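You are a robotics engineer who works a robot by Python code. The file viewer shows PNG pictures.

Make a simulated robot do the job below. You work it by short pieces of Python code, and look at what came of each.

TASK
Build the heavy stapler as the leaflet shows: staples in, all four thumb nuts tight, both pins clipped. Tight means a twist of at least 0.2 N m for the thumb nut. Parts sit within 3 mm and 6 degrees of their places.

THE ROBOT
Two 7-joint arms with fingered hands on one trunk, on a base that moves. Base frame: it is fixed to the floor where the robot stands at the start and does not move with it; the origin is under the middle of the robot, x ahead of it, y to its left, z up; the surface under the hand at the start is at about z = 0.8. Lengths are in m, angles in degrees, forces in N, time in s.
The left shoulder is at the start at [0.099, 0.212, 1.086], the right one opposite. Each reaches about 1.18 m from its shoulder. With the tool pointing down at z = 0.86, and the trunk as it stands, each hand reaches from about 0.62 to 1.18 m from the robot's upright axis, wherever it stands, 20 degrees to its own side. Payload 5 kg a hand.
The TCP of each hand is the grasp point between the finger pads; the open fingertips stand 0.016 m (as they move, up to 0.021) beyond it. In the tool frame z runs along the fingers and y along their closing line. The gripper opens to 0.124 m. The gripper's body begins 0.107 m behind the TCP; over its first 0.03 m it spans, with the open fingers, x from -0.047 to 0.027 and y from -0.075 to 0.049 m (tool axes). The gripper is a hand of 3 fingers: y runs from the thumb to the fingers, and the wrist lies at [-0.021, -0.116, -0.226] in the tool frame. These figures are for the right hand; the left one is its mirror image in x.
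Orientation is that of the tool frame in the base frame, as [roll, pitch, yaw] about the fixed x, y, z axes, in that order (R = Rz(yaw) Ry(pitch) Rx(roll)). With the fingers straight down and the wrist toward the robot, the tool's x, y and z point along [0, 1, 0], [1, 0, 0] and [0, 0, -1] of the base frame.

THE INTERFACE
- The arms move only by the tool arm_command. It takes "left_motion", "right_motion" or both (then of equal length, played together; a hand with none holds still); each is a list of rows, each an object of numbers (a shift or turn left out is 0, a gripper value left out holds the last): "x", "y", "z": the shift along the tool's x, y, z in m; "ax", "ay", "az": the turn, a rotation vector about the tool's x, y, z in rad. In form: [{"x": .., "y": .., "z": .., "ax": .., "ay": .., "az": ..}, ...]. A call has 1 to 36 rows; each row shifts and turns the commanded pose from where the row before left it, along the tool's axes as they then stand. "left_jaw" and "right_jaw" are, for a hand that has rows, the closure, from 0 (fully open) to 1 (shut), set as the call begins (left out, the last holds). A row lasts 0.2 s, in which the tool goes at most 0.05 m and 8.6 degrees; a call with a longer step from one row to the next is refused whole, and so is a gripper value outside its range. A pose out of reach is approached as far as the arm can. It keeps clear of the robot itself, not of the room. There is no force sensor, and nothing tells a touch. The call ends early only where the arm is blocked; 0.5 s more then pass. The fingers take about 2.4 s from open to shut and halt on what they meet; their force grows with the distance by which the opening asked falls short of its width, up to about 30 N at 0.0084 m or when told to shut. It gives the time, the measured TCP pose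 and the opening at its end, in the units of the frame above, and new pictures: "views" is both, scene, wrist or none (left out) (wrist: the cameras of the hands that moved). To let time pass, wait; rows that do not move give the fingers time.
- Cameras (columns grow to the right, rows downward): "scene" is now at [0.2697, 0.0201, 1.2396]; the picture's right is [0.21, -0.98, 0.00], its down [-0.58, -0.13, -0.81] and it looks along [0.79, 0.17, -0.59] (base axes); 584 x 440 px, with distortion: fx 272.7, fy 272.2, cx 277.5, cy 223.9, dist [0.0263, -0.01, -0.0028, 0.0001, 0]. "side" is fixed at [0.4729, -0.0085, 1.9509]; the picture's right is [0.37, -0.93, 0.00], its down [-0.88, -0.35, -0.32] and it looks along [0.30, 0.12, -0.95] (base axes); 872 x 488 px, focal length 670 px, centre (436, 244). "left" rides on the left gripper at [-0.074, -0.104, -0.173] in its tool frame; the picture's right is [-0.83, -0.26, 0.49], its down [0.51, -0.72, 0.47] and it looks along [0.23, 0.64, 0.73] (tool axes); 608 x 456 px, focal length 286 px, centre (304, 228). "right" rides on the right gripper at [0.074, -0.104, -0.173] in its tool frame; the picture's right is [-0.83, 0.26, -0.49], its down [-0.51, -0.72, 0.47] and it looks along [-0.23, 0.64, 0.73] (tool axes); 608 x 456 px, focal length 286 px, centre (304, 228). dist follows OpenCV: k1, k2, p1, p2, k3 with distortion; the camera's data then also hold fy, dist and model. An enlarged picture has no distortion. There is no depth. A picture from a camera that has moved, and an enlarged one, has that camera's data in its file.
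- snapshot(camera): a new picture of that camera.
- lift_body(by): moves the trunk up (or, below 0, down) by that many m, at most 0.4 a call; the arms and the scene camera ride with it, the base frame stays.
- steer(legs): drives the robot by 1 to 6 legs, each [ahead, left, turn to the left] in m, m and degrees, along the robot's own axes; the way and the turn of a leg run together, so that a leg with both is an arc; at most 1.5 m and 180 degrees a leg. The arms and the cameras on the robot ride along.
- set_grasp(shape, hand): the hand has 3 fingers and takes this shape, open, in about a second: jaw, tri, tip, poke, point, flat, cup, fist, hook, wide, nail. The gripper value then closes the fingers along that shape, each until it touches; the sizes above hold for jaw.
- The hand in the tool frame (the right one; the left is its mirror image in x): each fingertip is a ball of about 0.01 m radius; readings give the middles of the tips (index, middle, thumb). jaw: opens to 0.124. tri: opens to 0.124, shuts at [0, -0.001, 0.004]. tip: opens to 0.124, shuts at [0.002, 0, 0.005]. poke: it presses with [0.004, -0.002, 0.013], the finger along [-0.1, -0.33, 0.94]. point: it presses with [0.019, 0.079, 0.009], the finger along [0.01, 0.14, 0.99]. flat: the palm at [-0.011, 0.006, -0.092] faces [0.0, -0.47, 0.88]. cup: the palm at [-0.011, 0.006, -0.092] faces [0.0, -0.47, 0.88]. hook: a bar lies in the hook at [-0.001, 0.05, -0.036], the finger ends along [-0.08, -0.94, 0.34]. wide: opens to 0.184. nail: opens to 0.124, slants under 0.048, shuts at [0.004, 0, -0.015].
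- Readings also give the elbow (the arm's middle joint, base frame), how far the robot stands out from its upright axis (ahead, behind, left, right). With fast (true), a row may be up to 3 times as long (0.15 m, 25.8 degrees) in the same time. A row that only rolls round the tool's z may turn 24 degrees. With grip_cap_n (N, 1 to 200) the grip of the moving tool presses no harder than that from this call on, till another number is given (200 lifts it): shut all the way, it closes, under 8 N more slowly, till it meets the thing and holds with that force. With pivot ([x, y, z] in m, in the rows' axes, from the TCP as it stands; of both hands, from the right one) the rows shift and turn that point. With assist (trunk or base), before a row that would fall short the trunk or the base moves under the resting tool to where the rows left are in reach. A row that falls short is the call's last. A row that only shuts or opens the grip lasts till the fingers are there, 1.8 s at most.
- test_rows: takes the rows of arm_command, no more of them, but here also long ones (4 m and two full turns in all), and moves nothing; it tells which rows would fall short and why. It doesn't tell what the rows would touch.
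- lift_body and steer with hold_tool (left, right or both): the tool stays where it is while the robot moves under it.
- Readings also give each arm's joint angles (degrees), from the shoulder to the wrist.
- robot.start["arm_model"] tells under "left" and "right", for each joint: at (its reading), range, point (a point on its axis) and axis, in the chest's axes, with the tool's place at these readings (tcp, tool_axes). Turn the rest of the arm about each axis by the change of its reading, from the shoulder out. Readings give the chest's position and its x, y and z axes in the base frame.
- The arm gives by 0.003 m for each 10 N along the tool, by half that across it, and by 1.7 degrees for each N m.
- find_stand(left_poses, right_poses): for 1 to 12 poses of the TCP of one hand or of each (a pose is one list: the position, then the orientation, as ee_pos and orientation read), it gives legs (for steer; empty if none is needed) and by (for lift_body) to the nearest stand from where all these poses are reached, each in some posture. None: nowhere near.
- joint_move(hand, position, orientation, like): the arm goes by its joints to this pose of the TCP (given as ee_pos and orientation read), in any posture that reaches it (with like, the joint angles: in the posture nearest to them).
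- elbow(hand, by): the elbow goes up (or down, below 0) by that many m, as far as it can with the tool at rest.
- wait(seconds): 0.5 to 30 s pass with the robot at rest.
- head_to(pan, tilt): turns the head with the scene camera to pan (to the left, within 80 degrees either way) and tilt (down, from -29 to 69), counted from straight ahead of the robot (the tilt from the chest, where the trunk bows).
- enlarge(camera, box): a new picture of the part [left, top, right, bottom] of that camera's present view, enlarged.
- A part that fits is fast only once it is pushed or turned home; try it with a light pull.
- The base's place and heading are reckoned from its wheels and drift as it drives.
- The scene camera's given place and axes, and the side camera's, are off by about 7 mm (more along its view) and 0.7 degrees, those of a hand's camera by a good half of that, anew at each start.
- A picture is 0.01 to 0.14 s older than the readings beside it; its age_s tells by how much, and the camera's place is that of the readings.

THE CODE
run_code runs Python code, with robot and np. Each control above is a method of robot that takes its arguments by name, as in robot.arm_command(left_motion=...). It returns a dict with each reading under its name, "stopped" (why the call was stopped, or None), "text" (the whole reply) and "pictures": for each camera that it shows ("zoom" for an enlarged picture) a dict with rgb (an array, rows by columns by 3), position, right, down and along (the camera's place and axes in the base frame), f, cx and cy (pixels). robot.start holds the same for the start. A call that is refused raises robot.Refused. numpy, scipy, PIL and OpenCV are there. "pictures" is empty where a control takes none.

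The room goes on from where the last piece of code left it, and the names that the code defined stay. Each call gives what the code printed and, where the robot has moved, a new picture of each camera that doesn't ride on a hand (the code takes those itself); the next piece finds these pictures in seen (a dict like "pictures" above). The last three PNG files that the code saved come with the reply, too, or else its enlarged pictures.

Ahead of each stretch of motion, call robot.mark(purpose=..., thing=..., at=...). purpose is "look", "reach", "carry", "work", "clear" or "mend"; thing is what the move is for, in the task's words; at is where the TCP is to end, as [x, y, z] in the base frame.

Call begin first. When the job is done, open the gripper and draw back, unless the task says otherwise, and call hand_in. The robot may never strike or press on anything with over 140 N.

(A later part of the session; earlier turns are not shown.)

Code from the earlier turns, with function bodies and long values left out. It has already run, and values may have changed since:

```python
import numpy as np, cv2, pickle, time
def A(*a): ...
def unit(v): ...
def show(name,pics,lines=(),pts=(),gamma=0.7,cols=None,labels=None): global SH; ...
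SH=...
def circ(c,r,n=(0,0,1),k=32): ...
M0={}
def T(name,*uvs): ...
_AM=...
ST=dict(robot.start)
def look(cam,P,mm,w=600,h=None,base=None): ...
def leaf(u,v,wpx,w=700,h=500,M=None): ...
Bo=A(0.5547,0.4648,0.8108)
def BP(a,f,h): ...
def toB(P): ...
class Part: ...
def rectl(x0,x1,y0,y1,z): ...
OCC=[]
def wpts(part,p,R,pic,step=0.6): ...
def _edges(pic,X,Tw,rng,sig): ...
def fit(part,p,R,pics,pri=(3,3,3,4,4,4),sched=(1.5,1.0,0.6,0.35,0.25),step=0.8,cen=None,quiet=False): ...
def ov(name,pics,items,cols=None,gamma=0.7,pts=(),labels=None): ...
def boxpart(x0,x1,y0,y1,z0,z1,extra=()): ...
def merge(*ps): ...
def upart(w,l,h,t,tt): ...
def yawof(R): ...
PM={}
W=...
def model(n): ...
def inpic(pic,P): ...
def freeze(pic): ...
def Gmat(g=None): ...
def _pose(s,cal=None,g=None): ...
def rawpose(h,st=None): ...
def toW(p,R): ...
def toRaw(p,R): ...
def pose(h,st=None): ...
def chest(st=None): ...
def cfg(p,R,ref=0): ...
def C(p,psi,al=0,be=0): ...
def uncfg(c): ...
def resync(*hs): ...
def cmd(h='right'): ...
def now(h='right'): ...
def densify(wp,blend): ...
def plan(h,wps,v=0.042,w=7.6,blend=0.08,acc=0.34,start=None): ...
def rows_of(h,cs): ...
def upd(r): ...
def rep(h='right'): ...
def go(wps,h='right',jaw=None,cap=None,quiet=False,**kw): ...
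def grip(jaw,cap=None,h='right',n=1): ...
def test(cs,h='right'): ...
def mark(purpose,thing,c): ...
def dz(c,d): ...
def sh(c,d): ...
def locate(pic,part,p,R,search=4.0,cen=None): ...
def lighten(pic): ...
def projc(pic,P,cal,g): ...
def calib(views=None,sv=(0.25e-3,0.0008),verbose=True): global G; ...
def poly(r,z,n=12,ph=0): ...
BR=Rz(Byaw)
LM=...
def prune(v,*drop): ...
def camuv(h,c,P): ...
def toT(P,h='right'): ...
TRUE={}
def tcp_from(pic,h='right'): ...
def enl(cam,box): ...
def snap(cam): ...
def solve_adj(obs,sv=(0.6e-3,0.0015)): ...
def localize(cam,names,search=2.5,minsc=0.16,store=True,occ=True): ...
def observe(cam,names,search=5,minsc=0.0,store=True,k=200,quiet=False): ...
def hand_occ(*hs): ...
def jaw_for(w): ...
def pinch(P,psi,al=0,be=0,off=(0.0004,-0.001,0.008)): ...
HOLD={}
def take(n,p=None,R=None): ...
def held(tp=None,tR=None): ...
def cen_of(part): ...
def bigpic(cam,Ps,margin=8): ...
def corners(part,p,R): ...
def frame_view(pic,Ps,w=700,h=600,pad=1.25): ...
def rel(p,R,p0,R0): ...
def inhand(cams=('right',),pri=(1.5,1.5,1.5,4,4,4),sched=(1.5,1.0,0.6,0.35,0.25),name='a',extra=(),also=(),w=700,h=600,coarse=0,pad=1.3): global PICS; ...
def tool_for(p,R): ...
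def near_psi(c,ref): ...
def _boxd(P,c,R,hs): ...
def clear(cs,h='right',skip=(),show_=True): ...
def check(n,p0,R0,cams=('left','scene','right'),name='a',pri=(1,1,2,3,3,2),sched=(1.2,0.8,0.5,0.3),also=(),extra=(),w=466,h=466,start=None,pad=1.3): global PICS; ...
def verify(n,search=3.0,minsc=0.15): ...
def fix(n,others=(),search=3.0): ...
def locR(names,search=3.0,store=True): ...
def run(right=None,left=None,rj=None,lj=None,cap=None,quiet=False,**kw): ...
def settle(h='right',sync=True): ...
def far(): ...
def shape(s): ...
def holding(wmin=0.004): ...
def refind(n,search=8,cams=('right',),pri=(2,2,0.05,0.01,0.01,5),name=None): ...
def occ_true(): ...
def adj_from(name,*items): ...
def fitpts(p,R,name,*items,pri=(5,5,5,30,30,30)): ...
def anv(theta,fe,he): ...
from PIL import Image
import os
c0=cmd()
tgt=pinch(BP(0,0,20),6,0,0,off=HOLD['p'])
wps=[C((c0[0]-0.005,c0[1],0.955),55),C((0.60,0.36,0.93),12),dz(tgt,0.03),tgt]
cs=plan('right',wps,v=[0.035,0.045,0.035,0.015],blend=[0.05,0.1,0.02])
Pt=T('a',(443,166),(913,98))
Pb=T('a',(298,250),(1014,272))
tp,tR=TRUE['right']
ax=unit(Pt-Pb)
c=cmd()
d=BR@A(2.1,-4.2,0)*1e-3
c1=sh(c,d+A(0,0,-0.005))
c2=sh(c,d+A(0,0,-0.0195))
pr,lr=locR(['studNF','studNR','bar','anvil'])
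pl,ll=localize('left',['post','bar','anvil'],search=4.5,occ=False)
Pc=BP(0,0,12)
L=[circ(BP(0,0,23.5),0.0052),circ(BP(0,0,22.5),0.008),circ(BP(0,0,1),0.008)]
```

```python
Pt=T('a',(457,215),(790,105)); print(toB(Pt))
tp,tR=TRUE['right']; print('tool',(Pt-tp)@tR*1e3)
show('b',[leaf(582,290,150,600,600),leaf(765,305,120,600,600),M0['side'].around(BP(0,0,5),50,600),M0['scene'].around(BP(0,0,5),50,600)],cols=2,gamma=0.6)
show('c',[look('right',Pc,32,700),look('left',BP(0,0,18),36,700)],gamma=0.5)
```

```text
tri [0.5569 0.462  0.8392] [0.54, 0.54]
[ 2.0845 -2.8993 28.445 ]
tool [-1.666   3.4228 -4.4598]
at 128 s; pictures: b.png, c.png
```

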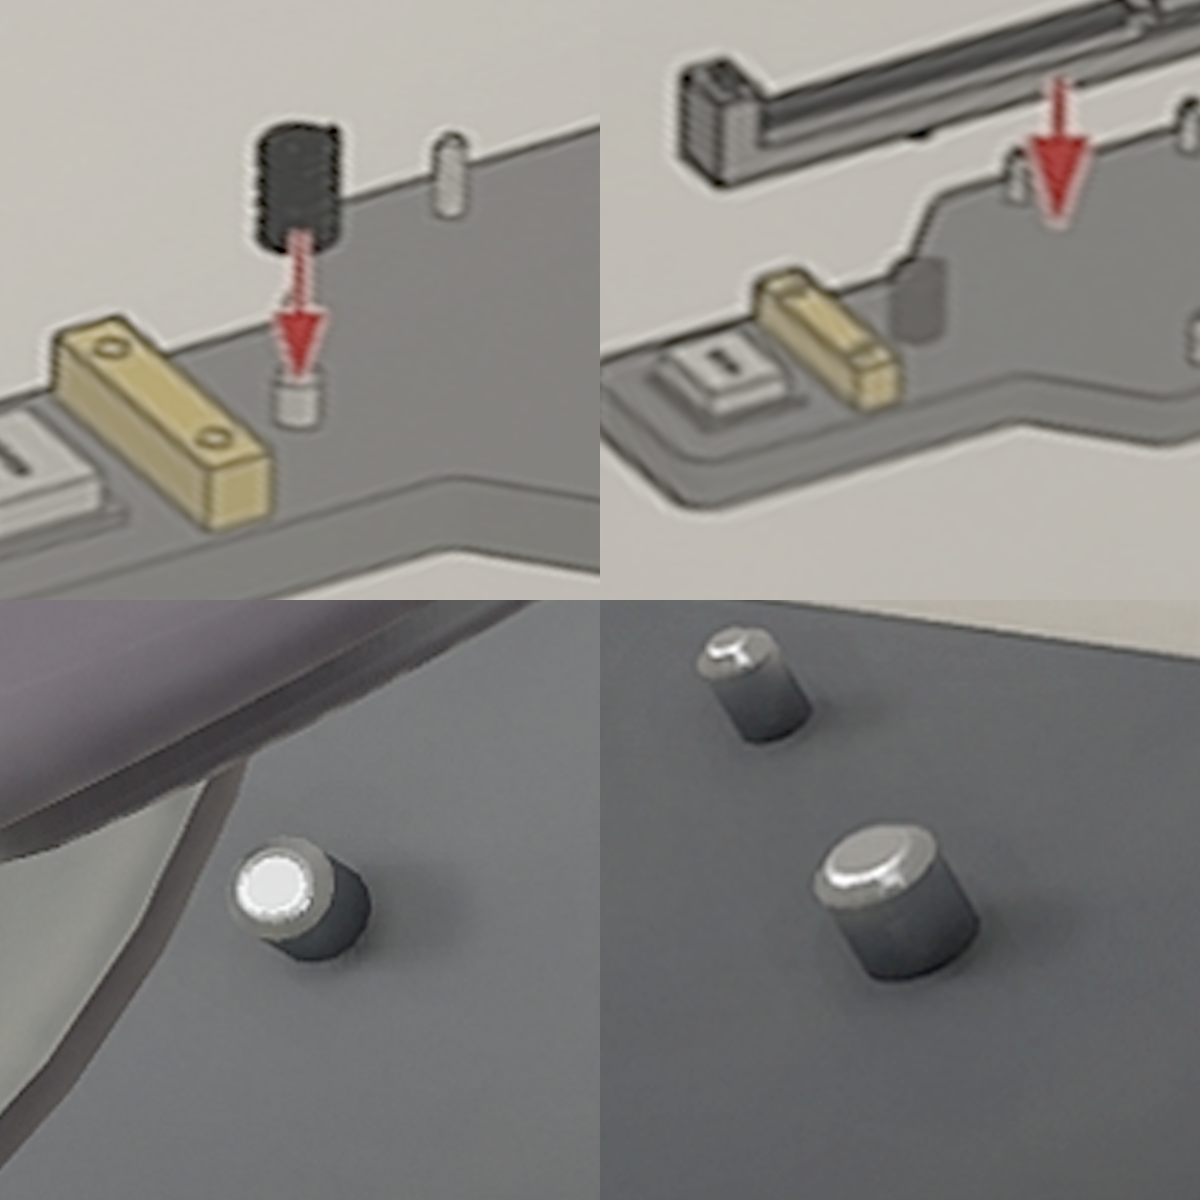

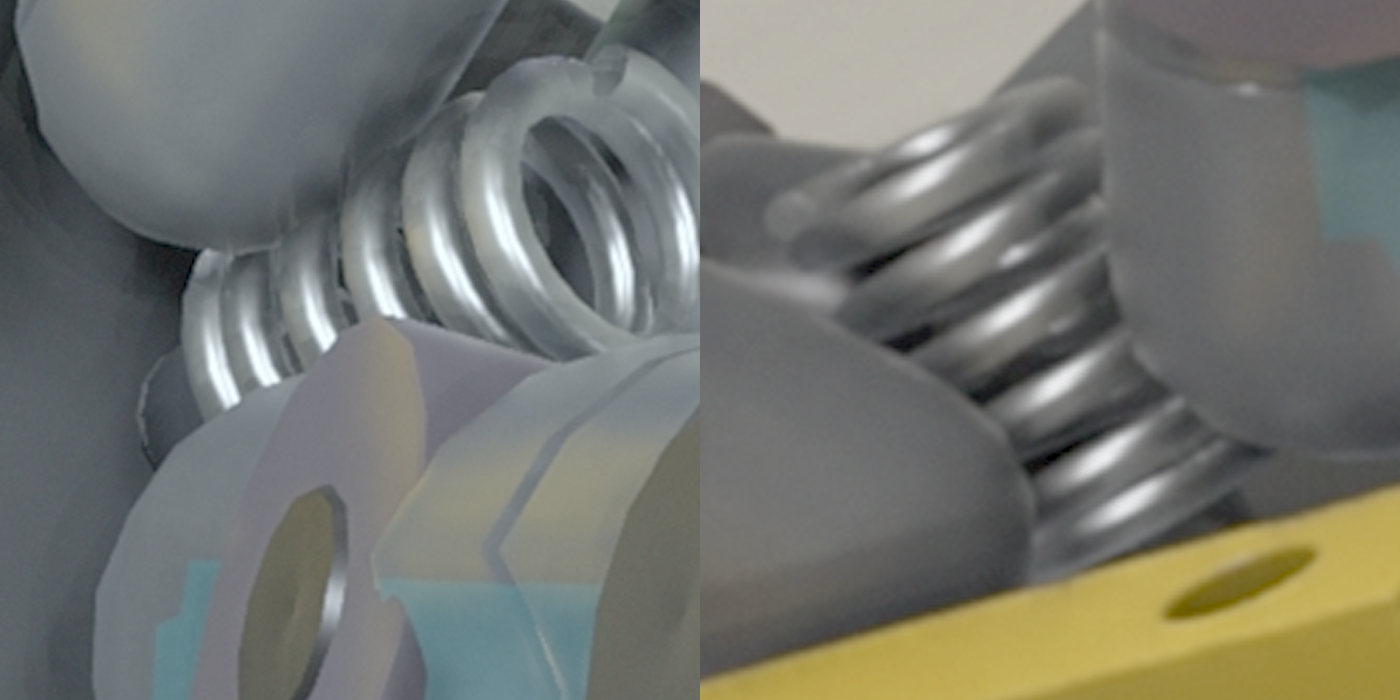

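```python
c=cmd(); c1=sh(c,BR@A(-1.3,1.8,0.3)*1e-3)
mark('carry','spring',dz(c1,-0.004)); go([c1],v=0.002)
pr,lr=locR(['studNF','studNR','bar','anvil']); settle(sync=False)
occ_true(); pl,ll=localize('left',['post','bar','anvil'],search=4.5,occ=False)
L=[circ(BP(0,0,28.5),0.0052),circ(BP(0,0,27.5),0.008),circ(BP(0,0,6),0.008),circ(BP(0,0,0),0.0045)]
show('a',[look('right',BP(0,0,16),45,700),look('left',BP(0,0,16),45,700)],lines=L); print(ST['right_fingertips'])
```

```text
right at [0.5536 0.4631 0.8344] [6.  0.2 0. ] err mm/deg [ 1.9 -2.  -0.4 -0.   0.2  0.1] w 0.0056 q [ 107    1  -94  114   39 -101  103] elb [0.58 0.01 1.06] t 128.8
   right  studNF(1.46,0.33|0.50) studNR(1.45,0.24|0.46) bar(1.73,0.42|0.49) anvil(1.91,0.67|0.66)
   adj right [-1.24 -0.53 -0.67] [ 0.02 -0.1   0.  ] res {'studNF': 0.07, 'studNR': 0.03, 'bar': 0.09, 'anvil': 0.13}
   true right [0.5523 0.4642 0.835 ] [ 6.05 -0.01 -0.  ] true-cmd [ 0.52 -0.97  0.19  0.04  0.    0.05]
   left  post(-2.91,-2.23|0.44) bar(-2.65,-2.54|0.37) anvil(-1.90,-3.27|0.26)
   adj left [ 0.3   1.66 -0.86] [-0.1   0.18  0.06] res {'post': 0.11, 'bar': 0.45, 'anvil': 0.83}
[[0.0117, 0.0106, 0.0052], [-0.012, 0.0113, 0.0057], [-0.0007, -0.0139, 0.0022]]
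at 129 s; pictures: scene, side, a.png
```

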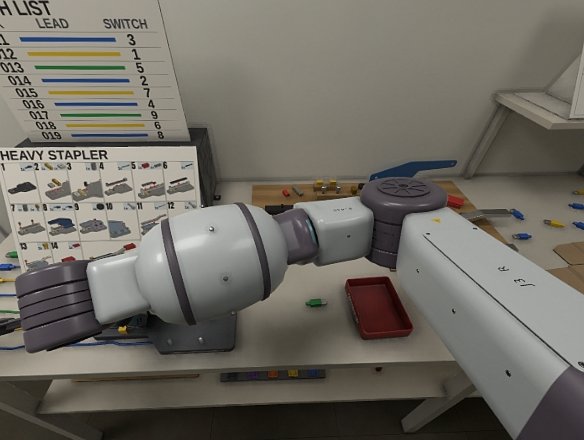

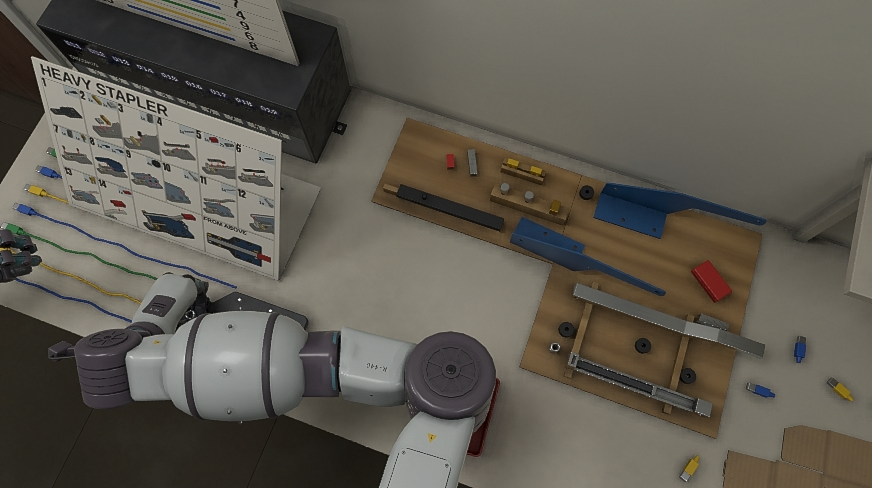

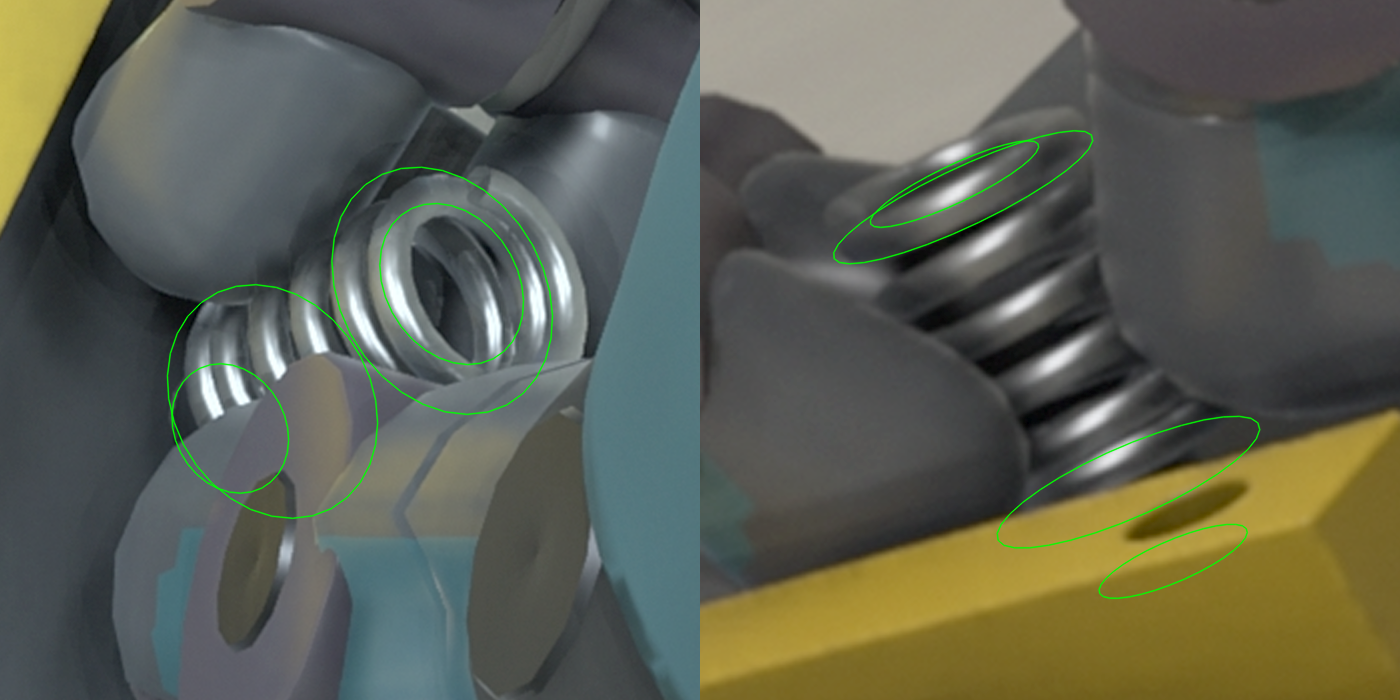

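```python
Pt=T('a',(478,283),(955,183)); print(toB(Pt))
c=cmd(); c1=sh(c,BR@A(-0.2,0.9,-0.6)*1e-3); c2=dz(c1,-0.0035)
go([c1,c2],v=0.002,blend=0.001)
pr,lr=locR(['studNF','studNR','bar','anvil']); settle(sync=False)
L=[circ(BP(0,0,25),0.0052),circ(BP(0,0,24),0.008),circ(BP(0,0,2),0.008),circ(BP(0,0,0),0.0045)]
show('a',[look('right',BP(0,0,16),45,700),look('left',BP(0,0,16),45,700)],lines=L); print(ST['right_fingertips'])
```

```text
tri [0.5559 0.463  0.8389] [0.17, 0.17]
[ 1.1432 -1.7986 28.104 ]
right at [0.5537 0.4643 0.8301] [ 6.   0.2 -0.1] err mm/deg [ 2.1 -1.7 -0.6 -0.   0.2 -0. ] w 0.0057 q [ 107    1  -94  114   39 -101  103] elb [0.58 0.01 1.06] t 129.6
   right  studNF(0.30,0.07|0.49) studNR(0.20,0.06|0.45) bar(0.76,0.21|0.48) anvil(1.03,0.37|0.66)
   adj right [-0.5  -0.37 -0.82] [ 0.02 -0.06 -0.08] res {'studNF': 0.08, 'studNR': 0.01, 'bar': 0.08, 'anvil': 0.14}
   true right [0.5516 0.465  0.8315] [ 5.98  0.08 -0.1 ] true-cmd [ 0.05 -1.11  0.77 -0.03  0.09 -0.05]
[[0.0117, 0.0106, 0.0052], [-0.012, 0.0113, 0.0057], [-0.0011, -0.0154, 0.0032]]
at 130 s; pictures: scene, side, a.png
```

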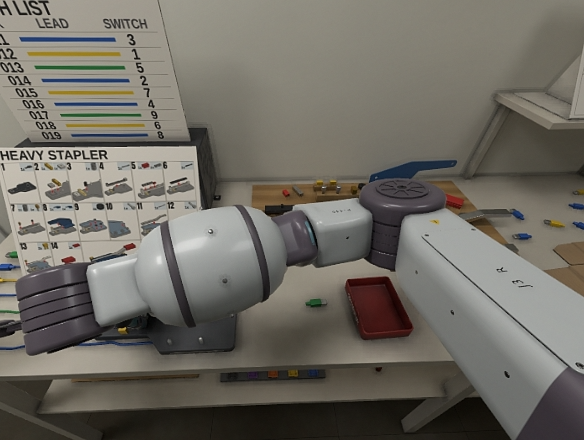

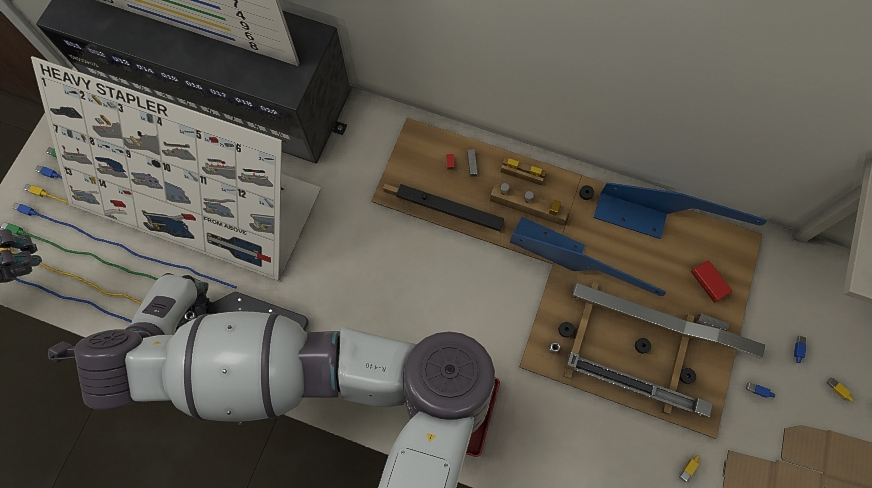

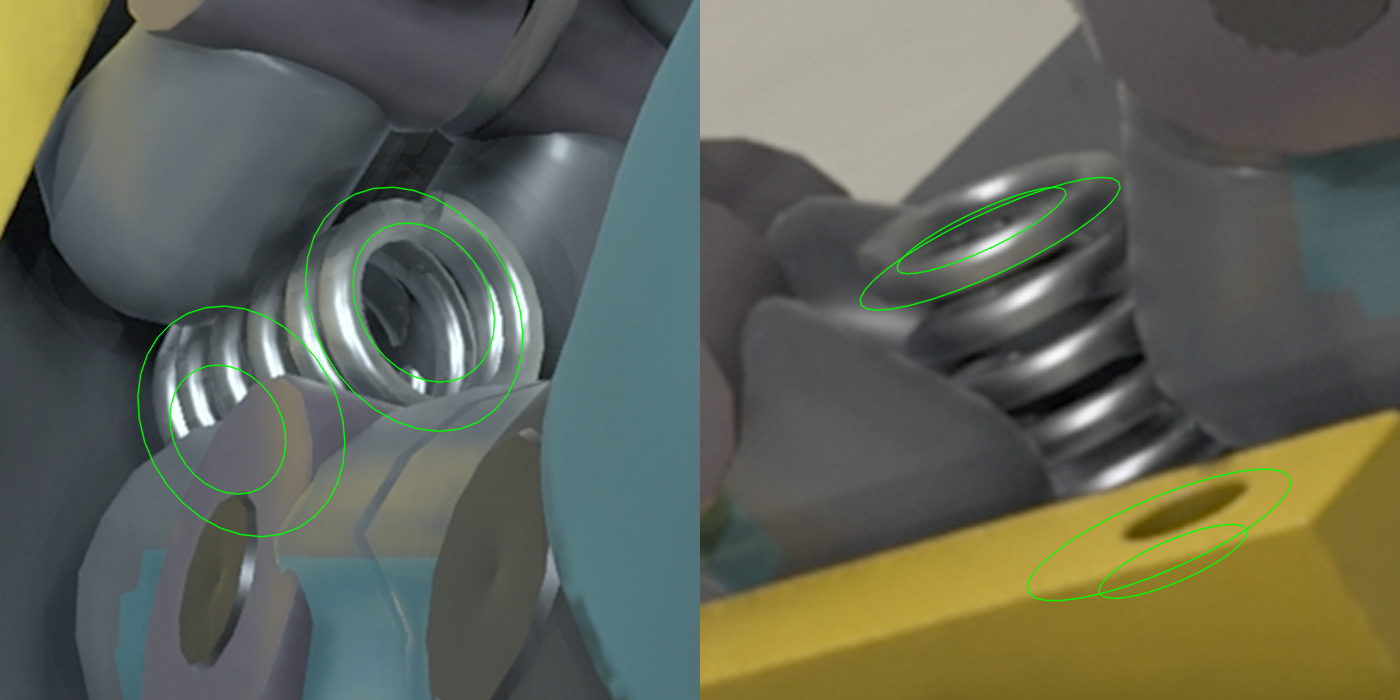

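```python
m=PM['mag']; print(m.S,m.C); print(W['mag'])
area=corners(m,*W['mag'])
ps=[bigpic('side',area),M0['scene'],M0['right']]
ov('a',[frame_view(q,area,1400,450,1.1) for q in ps],[(m,*W['mag'])],cols=1)
show('b',[leaf(797,270,220,1200,800)],gamma=0.7)
```

```text
[(-11.3, 11.3, 62, 76, 0, 28), (-11.3, 11.3, -167, -143, 0, 22), (-11.3, -7.3, -143, 62, 0, 10.5), (7.3, 11.3, -143, 62, 0, 10.5), (-5, 5, -68, 62, 3, 14), (-7, 7, -73.5, -68, 3, 16), (-11, 11, -143, 62, 0, 3)] []
(array([ 0.7237, -0.2301,  0.8112]), array([[ 0.9997, -0.0251, -0.    ],
       [ 0.0251,  0.9997, -0.    ],
       [ 0.    ,  0.    ,  1.    ]]))
at 130 s; pictures: a.png, b.png
```

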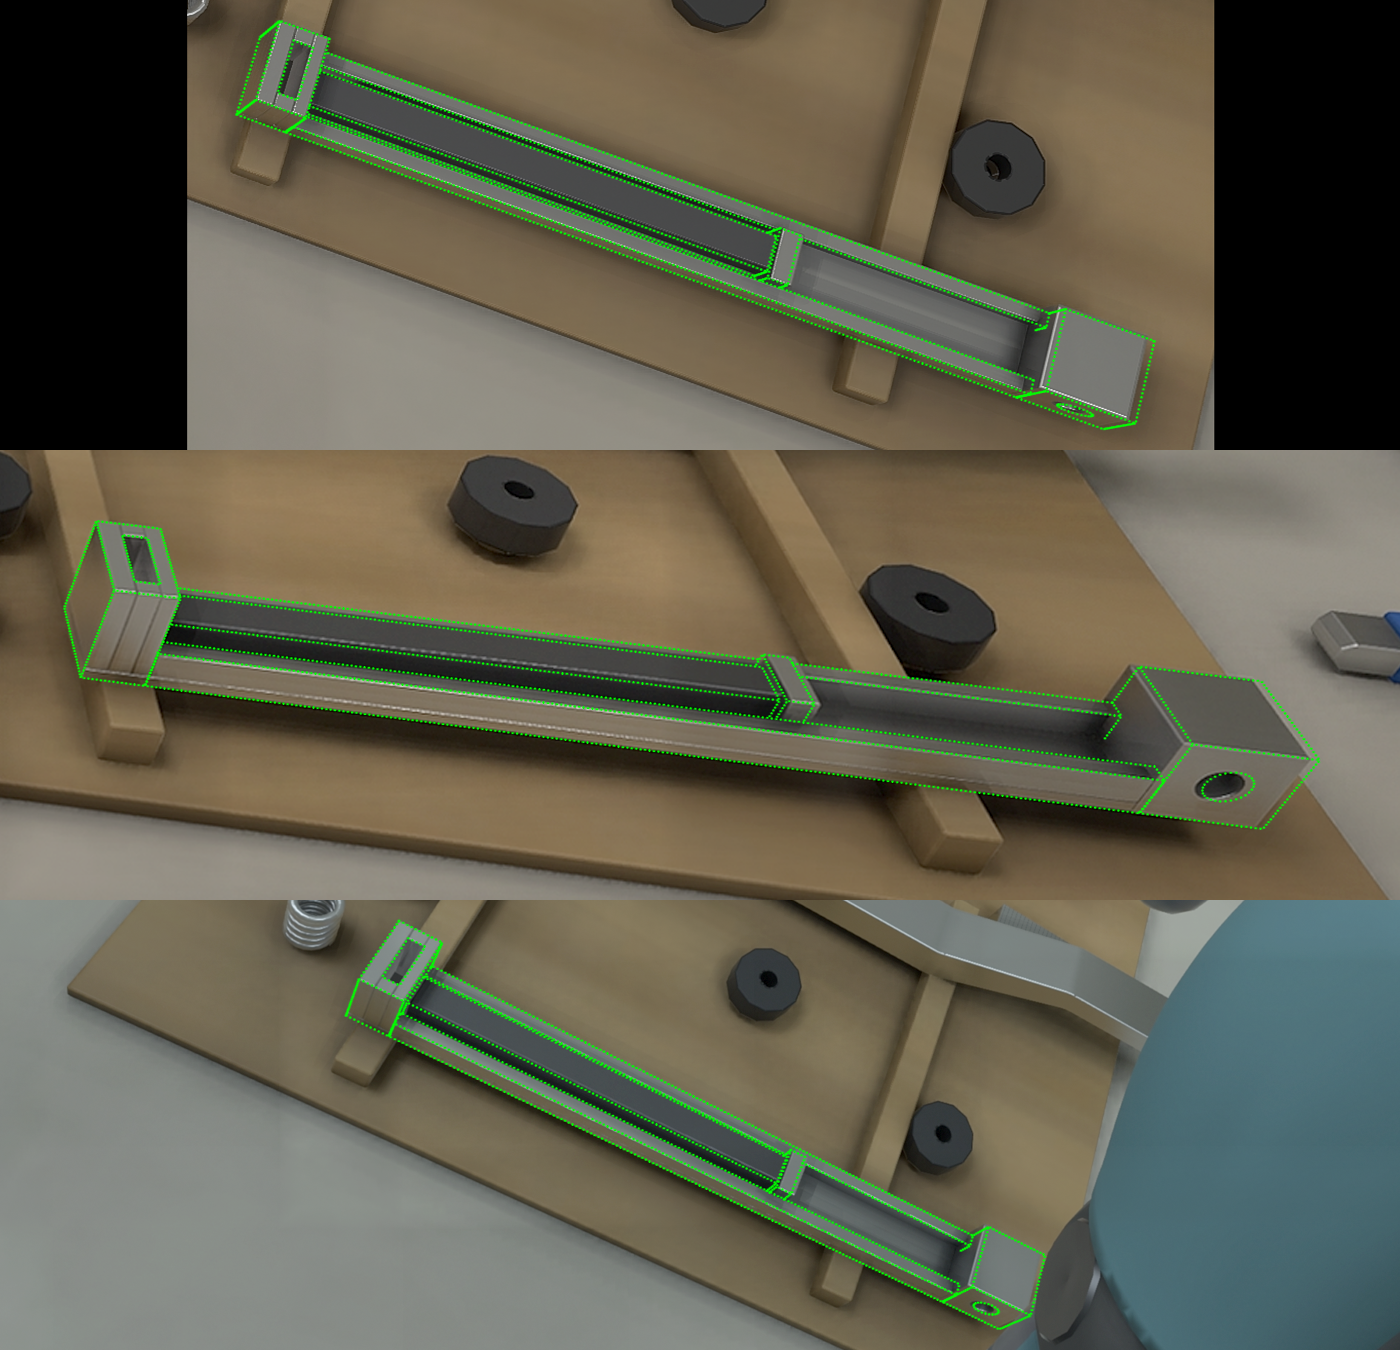

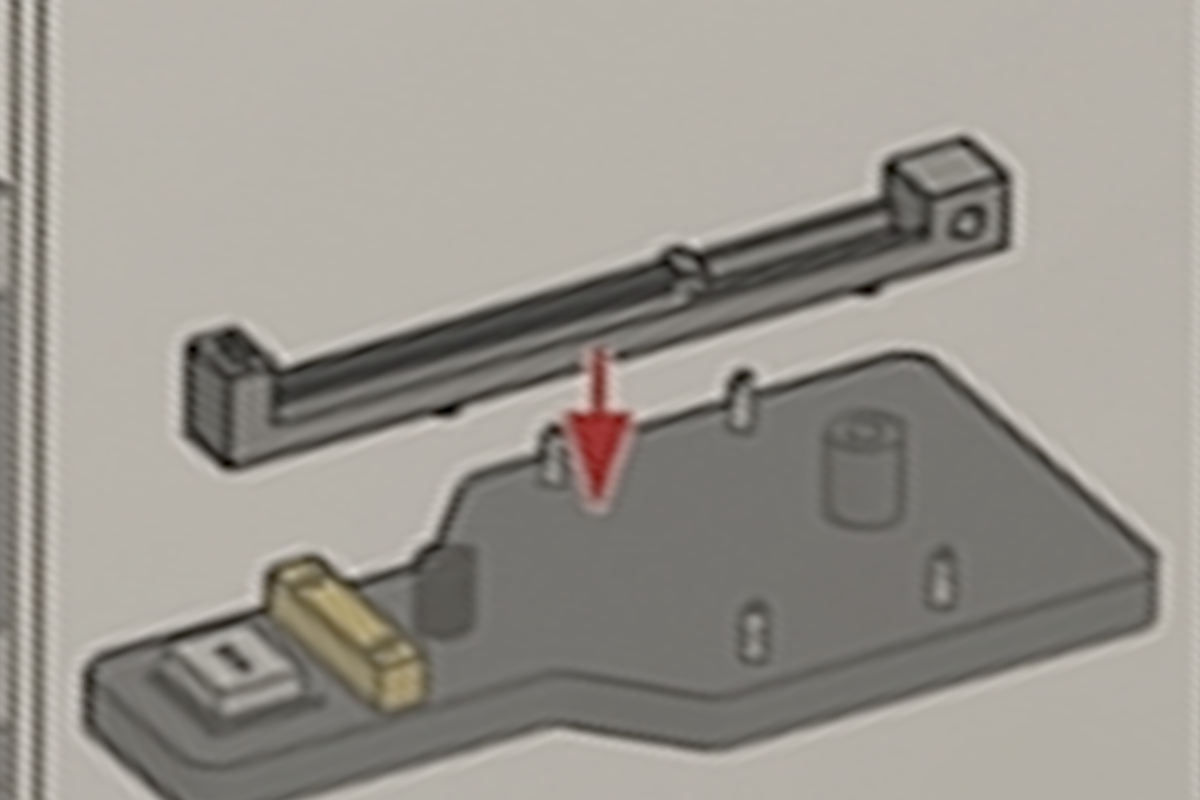

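```python
OCC.clear()
pm,Rm=W['mag']
def edge_f(f,z0,z1,x=11.3,pics=ps[:2]):
    part=Part([np.array([[-x,f,z0],[-x,f,z1],[x,f,z1]])])
    out=[]
    for q in pics:
        p2,R2=fit(part,pm,Rm,[q],pri=(0.01,3,0.01,0.01,0.01,0.01),sched=(1.0,0.6,0.3),quiet=True); out.append(round(f+((p2-pm)@Rm)[1]*1e3,2))
    return out
for f,z0,z1,x in [(76,0,28,11.3),(62,11,28,11.3),(-68,14,16,7),(-73.5,11,16,7),(-142,11,22,11.3),(-166,0,22,11.3)]: print(f,edge_f(f,z0,z1,x,ps))
for q in ps:
    part=Part([circ(A(-11.3,-154,11),4.4,(1,0,0))]); p2,R2=fit(part,pm,Rm,[q],pri=(0.01,3,3,0.01,0.01,0.01),sched=(1.0,0.6,0.3),quiet=True); print(rel(p2,R2,pm,Rm))
print([l for l in m.L if len(l)==5 and np.all(l[:,2]==28)])
Pg=pm+Rm@A(0,-50,5.8)*1e-3
g=pinch(Pg,1.44,0,0,off=(0,-0.001,0.0045)); print(g)
c0=cmd()
wps=[dz(c0,0.055),C((0.70,-0.2,0.91),1.44),dz(g,0.035)]
cs=plan('right',wps,v=[0.025,0.045,0.025],blend=[0.035,0.07]); clear(cs); r=test(cs+[g]); Image.new('RGB',(8,8)).save('c.png')
```

```text
76 [np.float64(75.99), np.float64(75.93), np.float64(75.97)]
62 [np.float64(62.21), np.float64(62.03), np.float64(62.04)]
-68 [np.float64(-68.71), np.float64(-68.87), np.float64(-68.8)]
-73.5 [np.float64(-74.43), np.float64(-74.8), np.float64(-74.76)]
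-142 [np.float64(-141.73), np.float64(-141.77), np.float64(-141.1)]
-166 [np.float64(-165.09), np.float64(-165.38), np.float64(-165.41)]
[ 0.02  0.83  0.81 -0.    0.    0.  ]
[ 0.01  0.55 -0.09  0.    0.    0.  ]
[ 0.01  0.52 -0.33  0.   -0.    0.  ]
[array([[-11.3,  62. ,  28. ],
       [ 11.3,  62. ,  28. ],
       [ 11.3,  76. ,  28. ],
       [-11.3,  76. ,  28. ],
       [-11.3,  62. ,  28. ]]), array([[-7.5, 65.5, 28. ],
       [ 7.5, 65.5, 28. ],
       [ 7.5, 71. , 28. ],
       [-7.5, 71. , 28. ],
       [-7.5, 65.5, 28. ]])]
[ 0.7259 -0.28    0.8215  1.44    0.      0.    ]
   clear {'table': (0.068, 'hand6', 0), 'nearframe': (0.077, 'hand6', 23), 'tray': (0.056, 'tip', 12)} q [109  83 -88 111  63 -49  37] ikerr 0.0
25 rows: every row is in reach
right fingertips at the last pose, as now bent (base frame): [[0.733, -0.269, 0.817], [0.734, -0.293, 0.817], [0.708, -0.283, 0.819]]
at 130 s; pictures: scene, side, c.png
```

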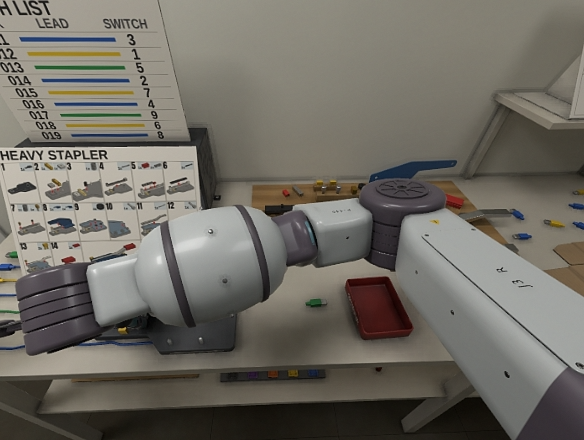

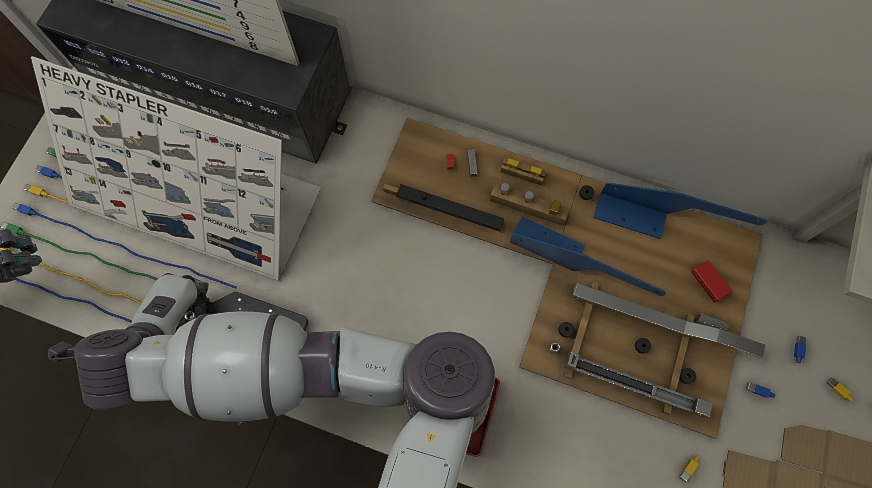

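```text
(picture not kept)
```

```python
w2=11.3
fb=boxpart(-w2,w2,60.5,74.4,0,28,[rectl(-7.5,7.5,63.9,69.4,28)]); rb=boxpart(-w2,w2,-167,-143.1,0,22,[circ(A(s*w2,-155,11),4.4,(1,0,0)) for s in(-1,1)])
ln=lambda x,z,y0=-143.1,y1=60.5: np.array([[x,y0,z],[x,y1,z]])
body=Part([ln(s*w2,0) for s in(-1,1)]+[ln(s*w2,10.5) for s in(-1,1)]+[ln(s*7.3,10.5) for s in(-1,1)]+[ln(s*5,14,-70.4) for s in(-1,1)],[(-w2,-7.3,-143.1,60.5,0,10.5),(7.3,w2,-143.1,60.5,0,10.5),(-5,5,-70.4,60.5,3,14),(-11,11,-143.1,60.5,0,3)])
stop=Part([rectl(-7,7,-76.3,-70.4,16)],[(-7,7,-76.3,-70.4,3,16)])
PM['mag']=merge(fb,rb,body,stop); W['mag']=(pm+Rm@A(0,1.6,0)*1e-3,Rm); pm,Rm=W['mag']
mark('clear','spring',dz(cmd(),0.055)); grip(jaw_for(0.027),cap=6)
L=[circ(BP(0,0,23.5),0.0052),circ(BP(0,0,22.5),0.0077),circ(BP(0,0,1),0.0077)]
show('a',[look('right',BP(0,0,12),45,600),look('left',BP(0,0,12),45,600)],lines=L)
```

```text
right at [0.5528 0.4647 0.8309] [6.1 0.2 0. ] err mm/deg [ 1.2 -1.3  0.2  0.1  0.2  0.1] w 0.0298 q [ 107    1  -94  114   39 -101  103] elb [0.58 0.01 1.06] t 131.0
   tips [[12.1, 26.0, 4.5], [-11.7, 24.6, 5.1], [-0.1, -23.7, 3.0]]
at 131 s; pictures: scene, side, a.png
```

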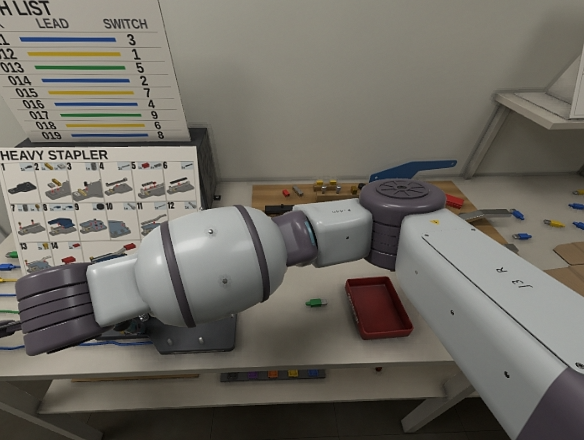

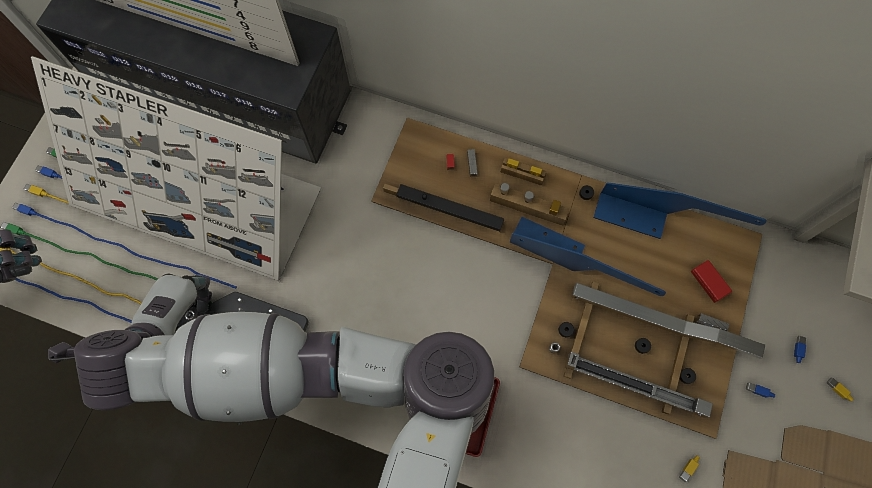

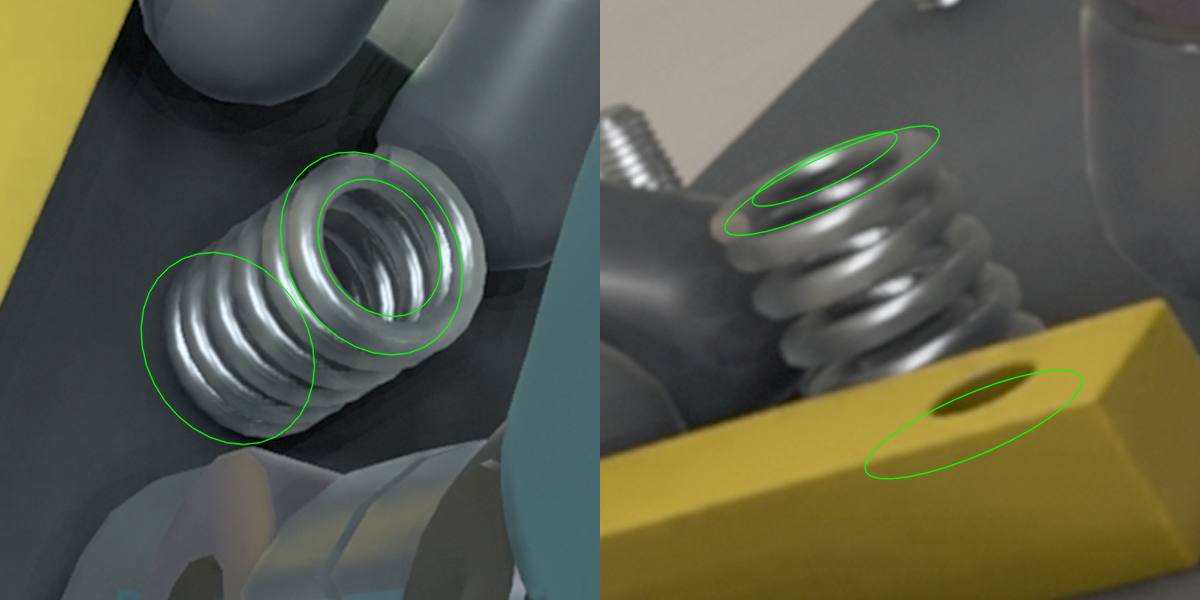

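```python
far(); c0=cmd()
Pg=pm+Rm@A(0,-52,5.8)*1e-3
g=pinch(Pg,1.44,0,0,off=(0,-0.001,0.0045))
wps=[dz(c0,0.06),C((0.70,-0.2,0.91),1.44),dz(g,0.032)]
mark('reach','magazine',g); go(wps,v=[0.025,0.045,0.025],blend=[0.03,0.07],jaw=jaw_for(0.042))
pr,lr=locR(['nutB','nutC','nutD','nutA','fl1','fl2','pin1','pin2']); settle()
occ_true(); area=corners(PM['mag'],pm,Rm)
q=bigpic('right',area); p2,R2=fit(PM['mag'],pm,Rm,[q],pri=(2,2,0.3,0.05,0.05,1),cen=(0,-50,5))
ov('a',[frame_view(q,area,1400,900,1.1)],[(PM['mag'],p2,R2)]); print(ST['right_fingertips'])
localize('scene',['post','bar','anvil','studNF','studNR','studFF','studFR'],store=False)
localize('side',['post','bar','anvil','studNF','studNR','studFF','studFR'],store=False)
L=[circ(BP(0,0,23),0.0051),circ(BP(0,0,22.7),0.0077),circ(BP(0,0,1),0.0077)]
show('b',[look(cm,BP(0,0,12),45,450) for cm in('scene','side','left')],lines=L); os.remove('c.png')
```

```text
right at [ 0.7265 -0.2809  0.8534] [1.5 0.4 0.1] err mm/deg [ 0.6 -0.5 -0.1  0.1  0.4  0.1] w 0.0438 q [109  82 -90 111  63 -48  37] elb [ 0.21 -0.48  1.16] t 136.2
   right  nutB(-1.83,-0.09|0.48) nutA(-1.95,-1.30|0.22) x-fl1(0.41,-2.65|0.02) x-fl2(-2.40,0.81|0.02)
   adj right [ 0.8  -0.46  0.89] [-0.11  0.09  0.05] res {'nutB': 0.09, 'nutA': 0.06}
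   true right [ 0.7248 -0.2811  0.8523] [1.6  0.2  0.05] true-cmd [-1.11 -0.66 -1.18  0.16  0.2   0.05]
  fit d(mm,deg) [-0.1  -0.07  0.06  0.    0.01  0.04] n 1211 inl 0.70 sd [0.13 0.07 0.22 0.05 0.05 0.04]
[[0.0123, 0.0318, 0.0051], [-0.0118, 0.031, 0.0049], [0.0, -0.0317, 0.0028]]
   scene  post(-0.10,-0.03|0.40) bar(0.88,-0.71|0.41) anvil(-0.03,-0.11|0.54) studNF(-0.18,0.10|0.43) studNR(-0.11,0.04|0.46) studFF(0.05,-0.28|0.48) studFR(-0.01,-0.38|0.52)
   adj scene [ 0.25 -0.17  0.45] [-0.03 -0.04 -0.03] res {'post': 0.07, 'bar': 1.09, 'anvil': 0.1, 'studNF': 0.2, 'studNR': 0.08, 'studFF': 0.14, 'studFR': 0.27}
   side  post(0.07,-0.01|0.49) bar(0.39,-0.48|0.43) anvil(-0.17,-0.43|0.51) studNF(-0.22,0.28|0.41) studNR(-0.10,0.30|0.45) studFF(0.02,-0.11|0.39) studFR(0.13,-0.09|0.50)
   adj side [-0.33 -0.05  0.66] [ 0.02 -0.01 -0.1 ] res {'post': 0.09, 'bar': 0.43, 'anvil': 0.18, 'studNF': 0.43, 'studNR': 0.32, 'studFF': 0.07, 'studFR': 0.09}
at 136 s; pictures: scene, side, a.png, b.png
```

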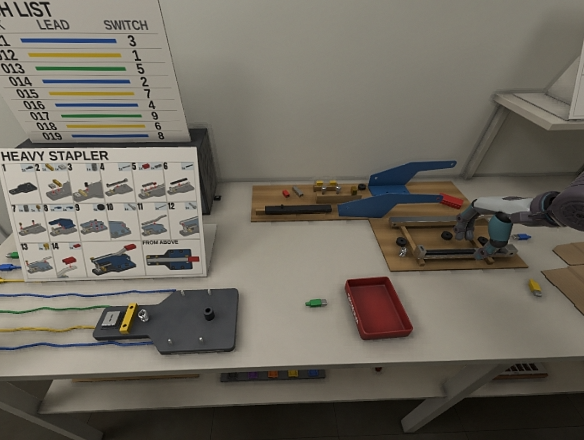

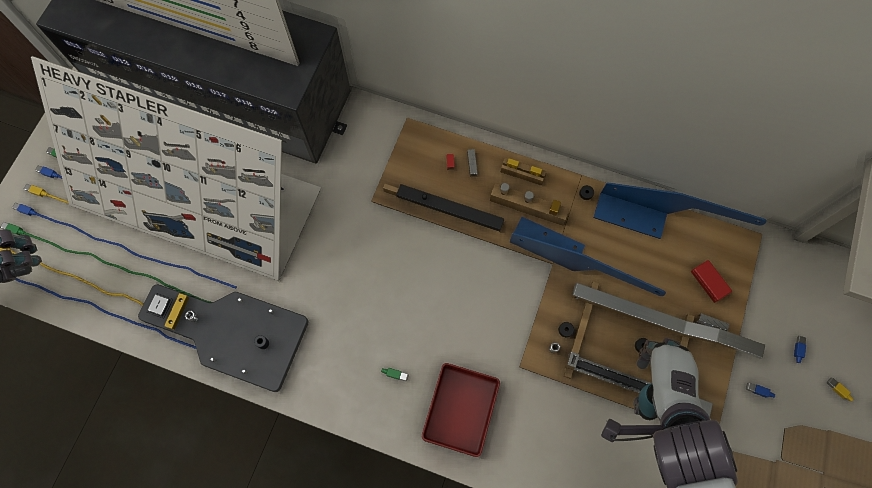

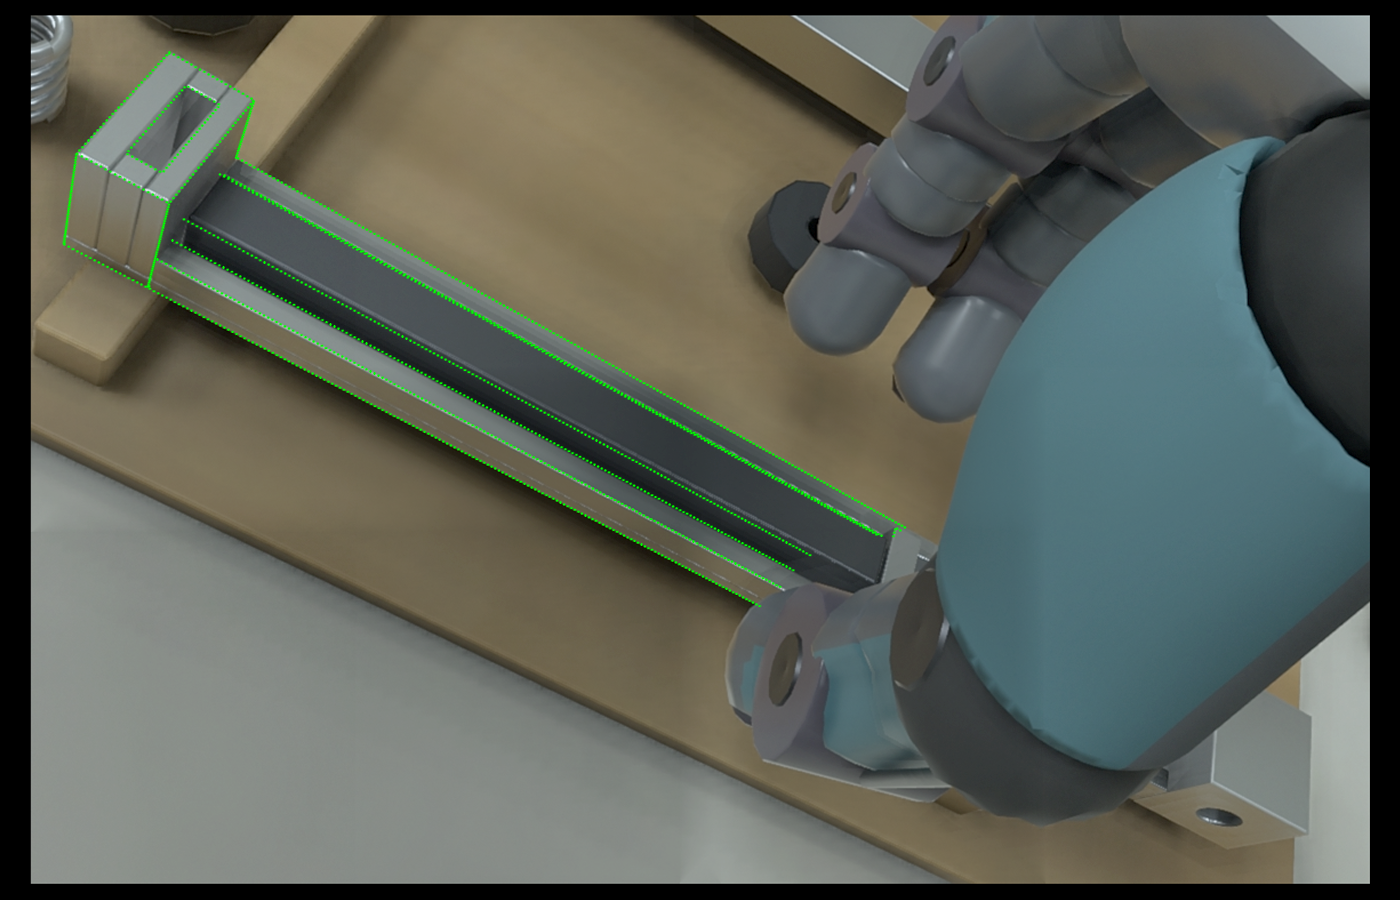

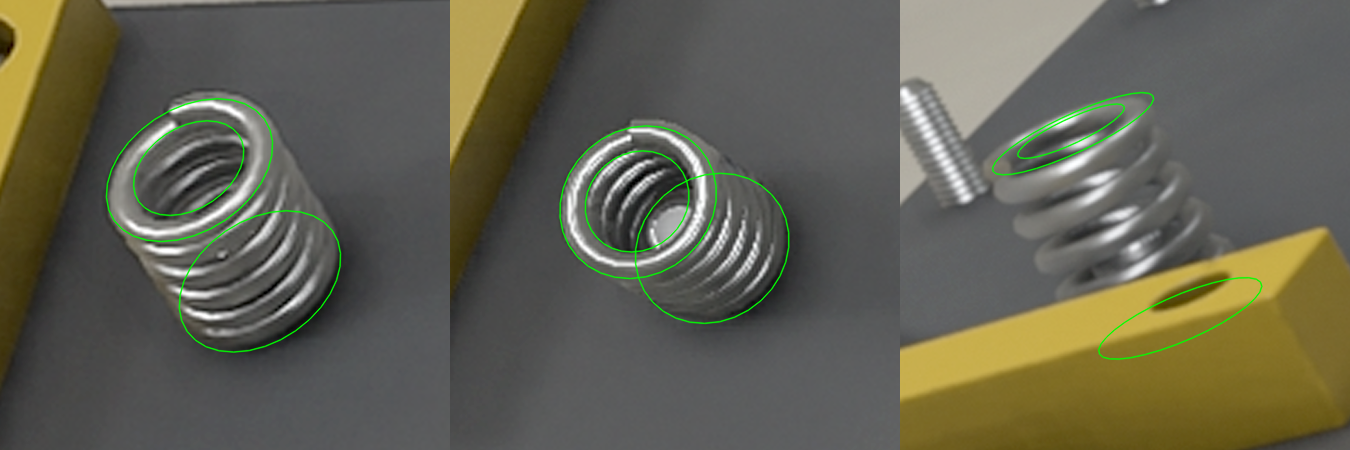

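```python
W['mag']=(p2,R2); pm,Rm=W['mag']
Pg=pm+Rm@A(0,-52,5.8)*1e-3
g=pinch(Pg,yawof(Rm),0,0,off=(0,-0.0005,0.0045))
go([sh(dz(g,0.015),A(0,0,0)),g],v=[0.014,0.01],blend=0.005)
grip(1.0,cap=22); holding(0.012)
locR(['nutB','nutA']); settle(sync=False); take('mag')
p,R=inhand(cams=('right','scene'),pri=(2,2,1,1,2,2),w=700,h=500)
print(rel(p,R,pm,Rm))
OCC.clear(); localize('scene',['post','anvil','studNF','studNR','studFF','studFR'],store=False); localize('side',['post','anvil','studNF','studNR','studFF','studFR'],store=False)
part,pb,Rb=LM['bar']; qs=[look(cm,pb,70,700) for cm in('scene','side')]; print(part.S,rel(pb,Rb,Bo,BR))
pb2,Rb2=fit(part,pb,Rb,qs,pri=(1,1,1,0.01,0.01,1),sched=(1,0.6,0.3)); ov('b',qs,[(part,pb2,Rb2)])
```

```text
right at [ 0.7264 -0.2798  0.8223] [ 1.5 -0.1  0. ] err mm/deg [ 1.1  0.7  0.7  0.  -0.1  0. ] w 0.0438 q [106  82 -90 110  60 -46  39] elb [ 0.22 -0.48  1.15] t 137.5
right at [ 0.7267 -0.2798  0.8223] [ 1.6 -0.1  0. ] err mm/deg [ 1.4  0.7  0.7  0.1 -0.1  0. ] w 0.0168 q [106  82 -90 110  60 -45  39] elb [ 0.22 -0.48  1.15] t 139.4
   tips [[12.3, 16.7, 4.9], [-11.9, 15.6, 5.1], [1.6, -21.1, 3.3]]
   right  nutB(-0.07,-1.50|0.49) x-nutA(-1.75,-3.00|0.02)
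   adj right [-0.07  0.97  0.26] [-0.08  0.   -0.04] res {'nutB': 0.04}
   true right [ 0.725  -0.281   0.8218] [ 1.6  -0.24  0.05] true-cmd [-0.33 -0.53  0.23  0.12 -0.24  0.05]
  fit d(mm,deg) [ 0.12  0.5  -0.92 -0.13  0.78 -0.41] n 2518 inl 0.57 sd [0.06 0.04 0.07 0.04 0.16 0.03]
   in tool [53.01  0.49 11.59] in base [ 144.61 -698.4    -0.54   -0.11    0.8    -0.96]
[ 0.48  0.5  -1.02 -0.11  0.79 -0.41]
   scene  post(-0.09,-0.07|0.38) anvil(-0.05,-0.15|0.53) studNF(-0.19,0.01|0.42) studNR(-0.10,-0.01|0.45) studFF(0.07,-0.25|0.49) studFR(0.00,-0.41|0.51)
   adj scene [ 0.21 -0.05  0.49] [-0.02 -0.03 -0.01] res {'post': 0.06, 'anvil': 0.06, 'studNF': 0.14, 'studNR': 0.06, 'studFF': 0.14, 'studFR': 0.27}
   side  post(0.07,-0.01|0.49) anvil(-0.17,-0.43|0.51) studNF(-0.22,0.28|0.40) studNR(-0.10,0.30|0.45) studFF(0.01,-0.11|0.39) studFR(0.13,-0.09|0.50)
   adj side [-0.41 -0.    0.82] [ 0.01  0.   -0.07] res {'post': 0.1, 'anvil': 0.2, 'studNF': 0.35, 'studNR': 0.28, 'studFF': 0.03, 'studFR': 0.12}
[(-30, 30, -7, 7, 0, 13)] [  -0.49   30.52    0.4    -0.     -0.   -179.99]
  fit d(mm,deg) [ 0.45 -0.36 -0.05 -0.    0.    1.43] n 755 inl 0.75 sd [0.05 0.08 0.16 0.01 0.01 0.09]
at 139 s; pictures: scene, side, a.png, b.png
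```

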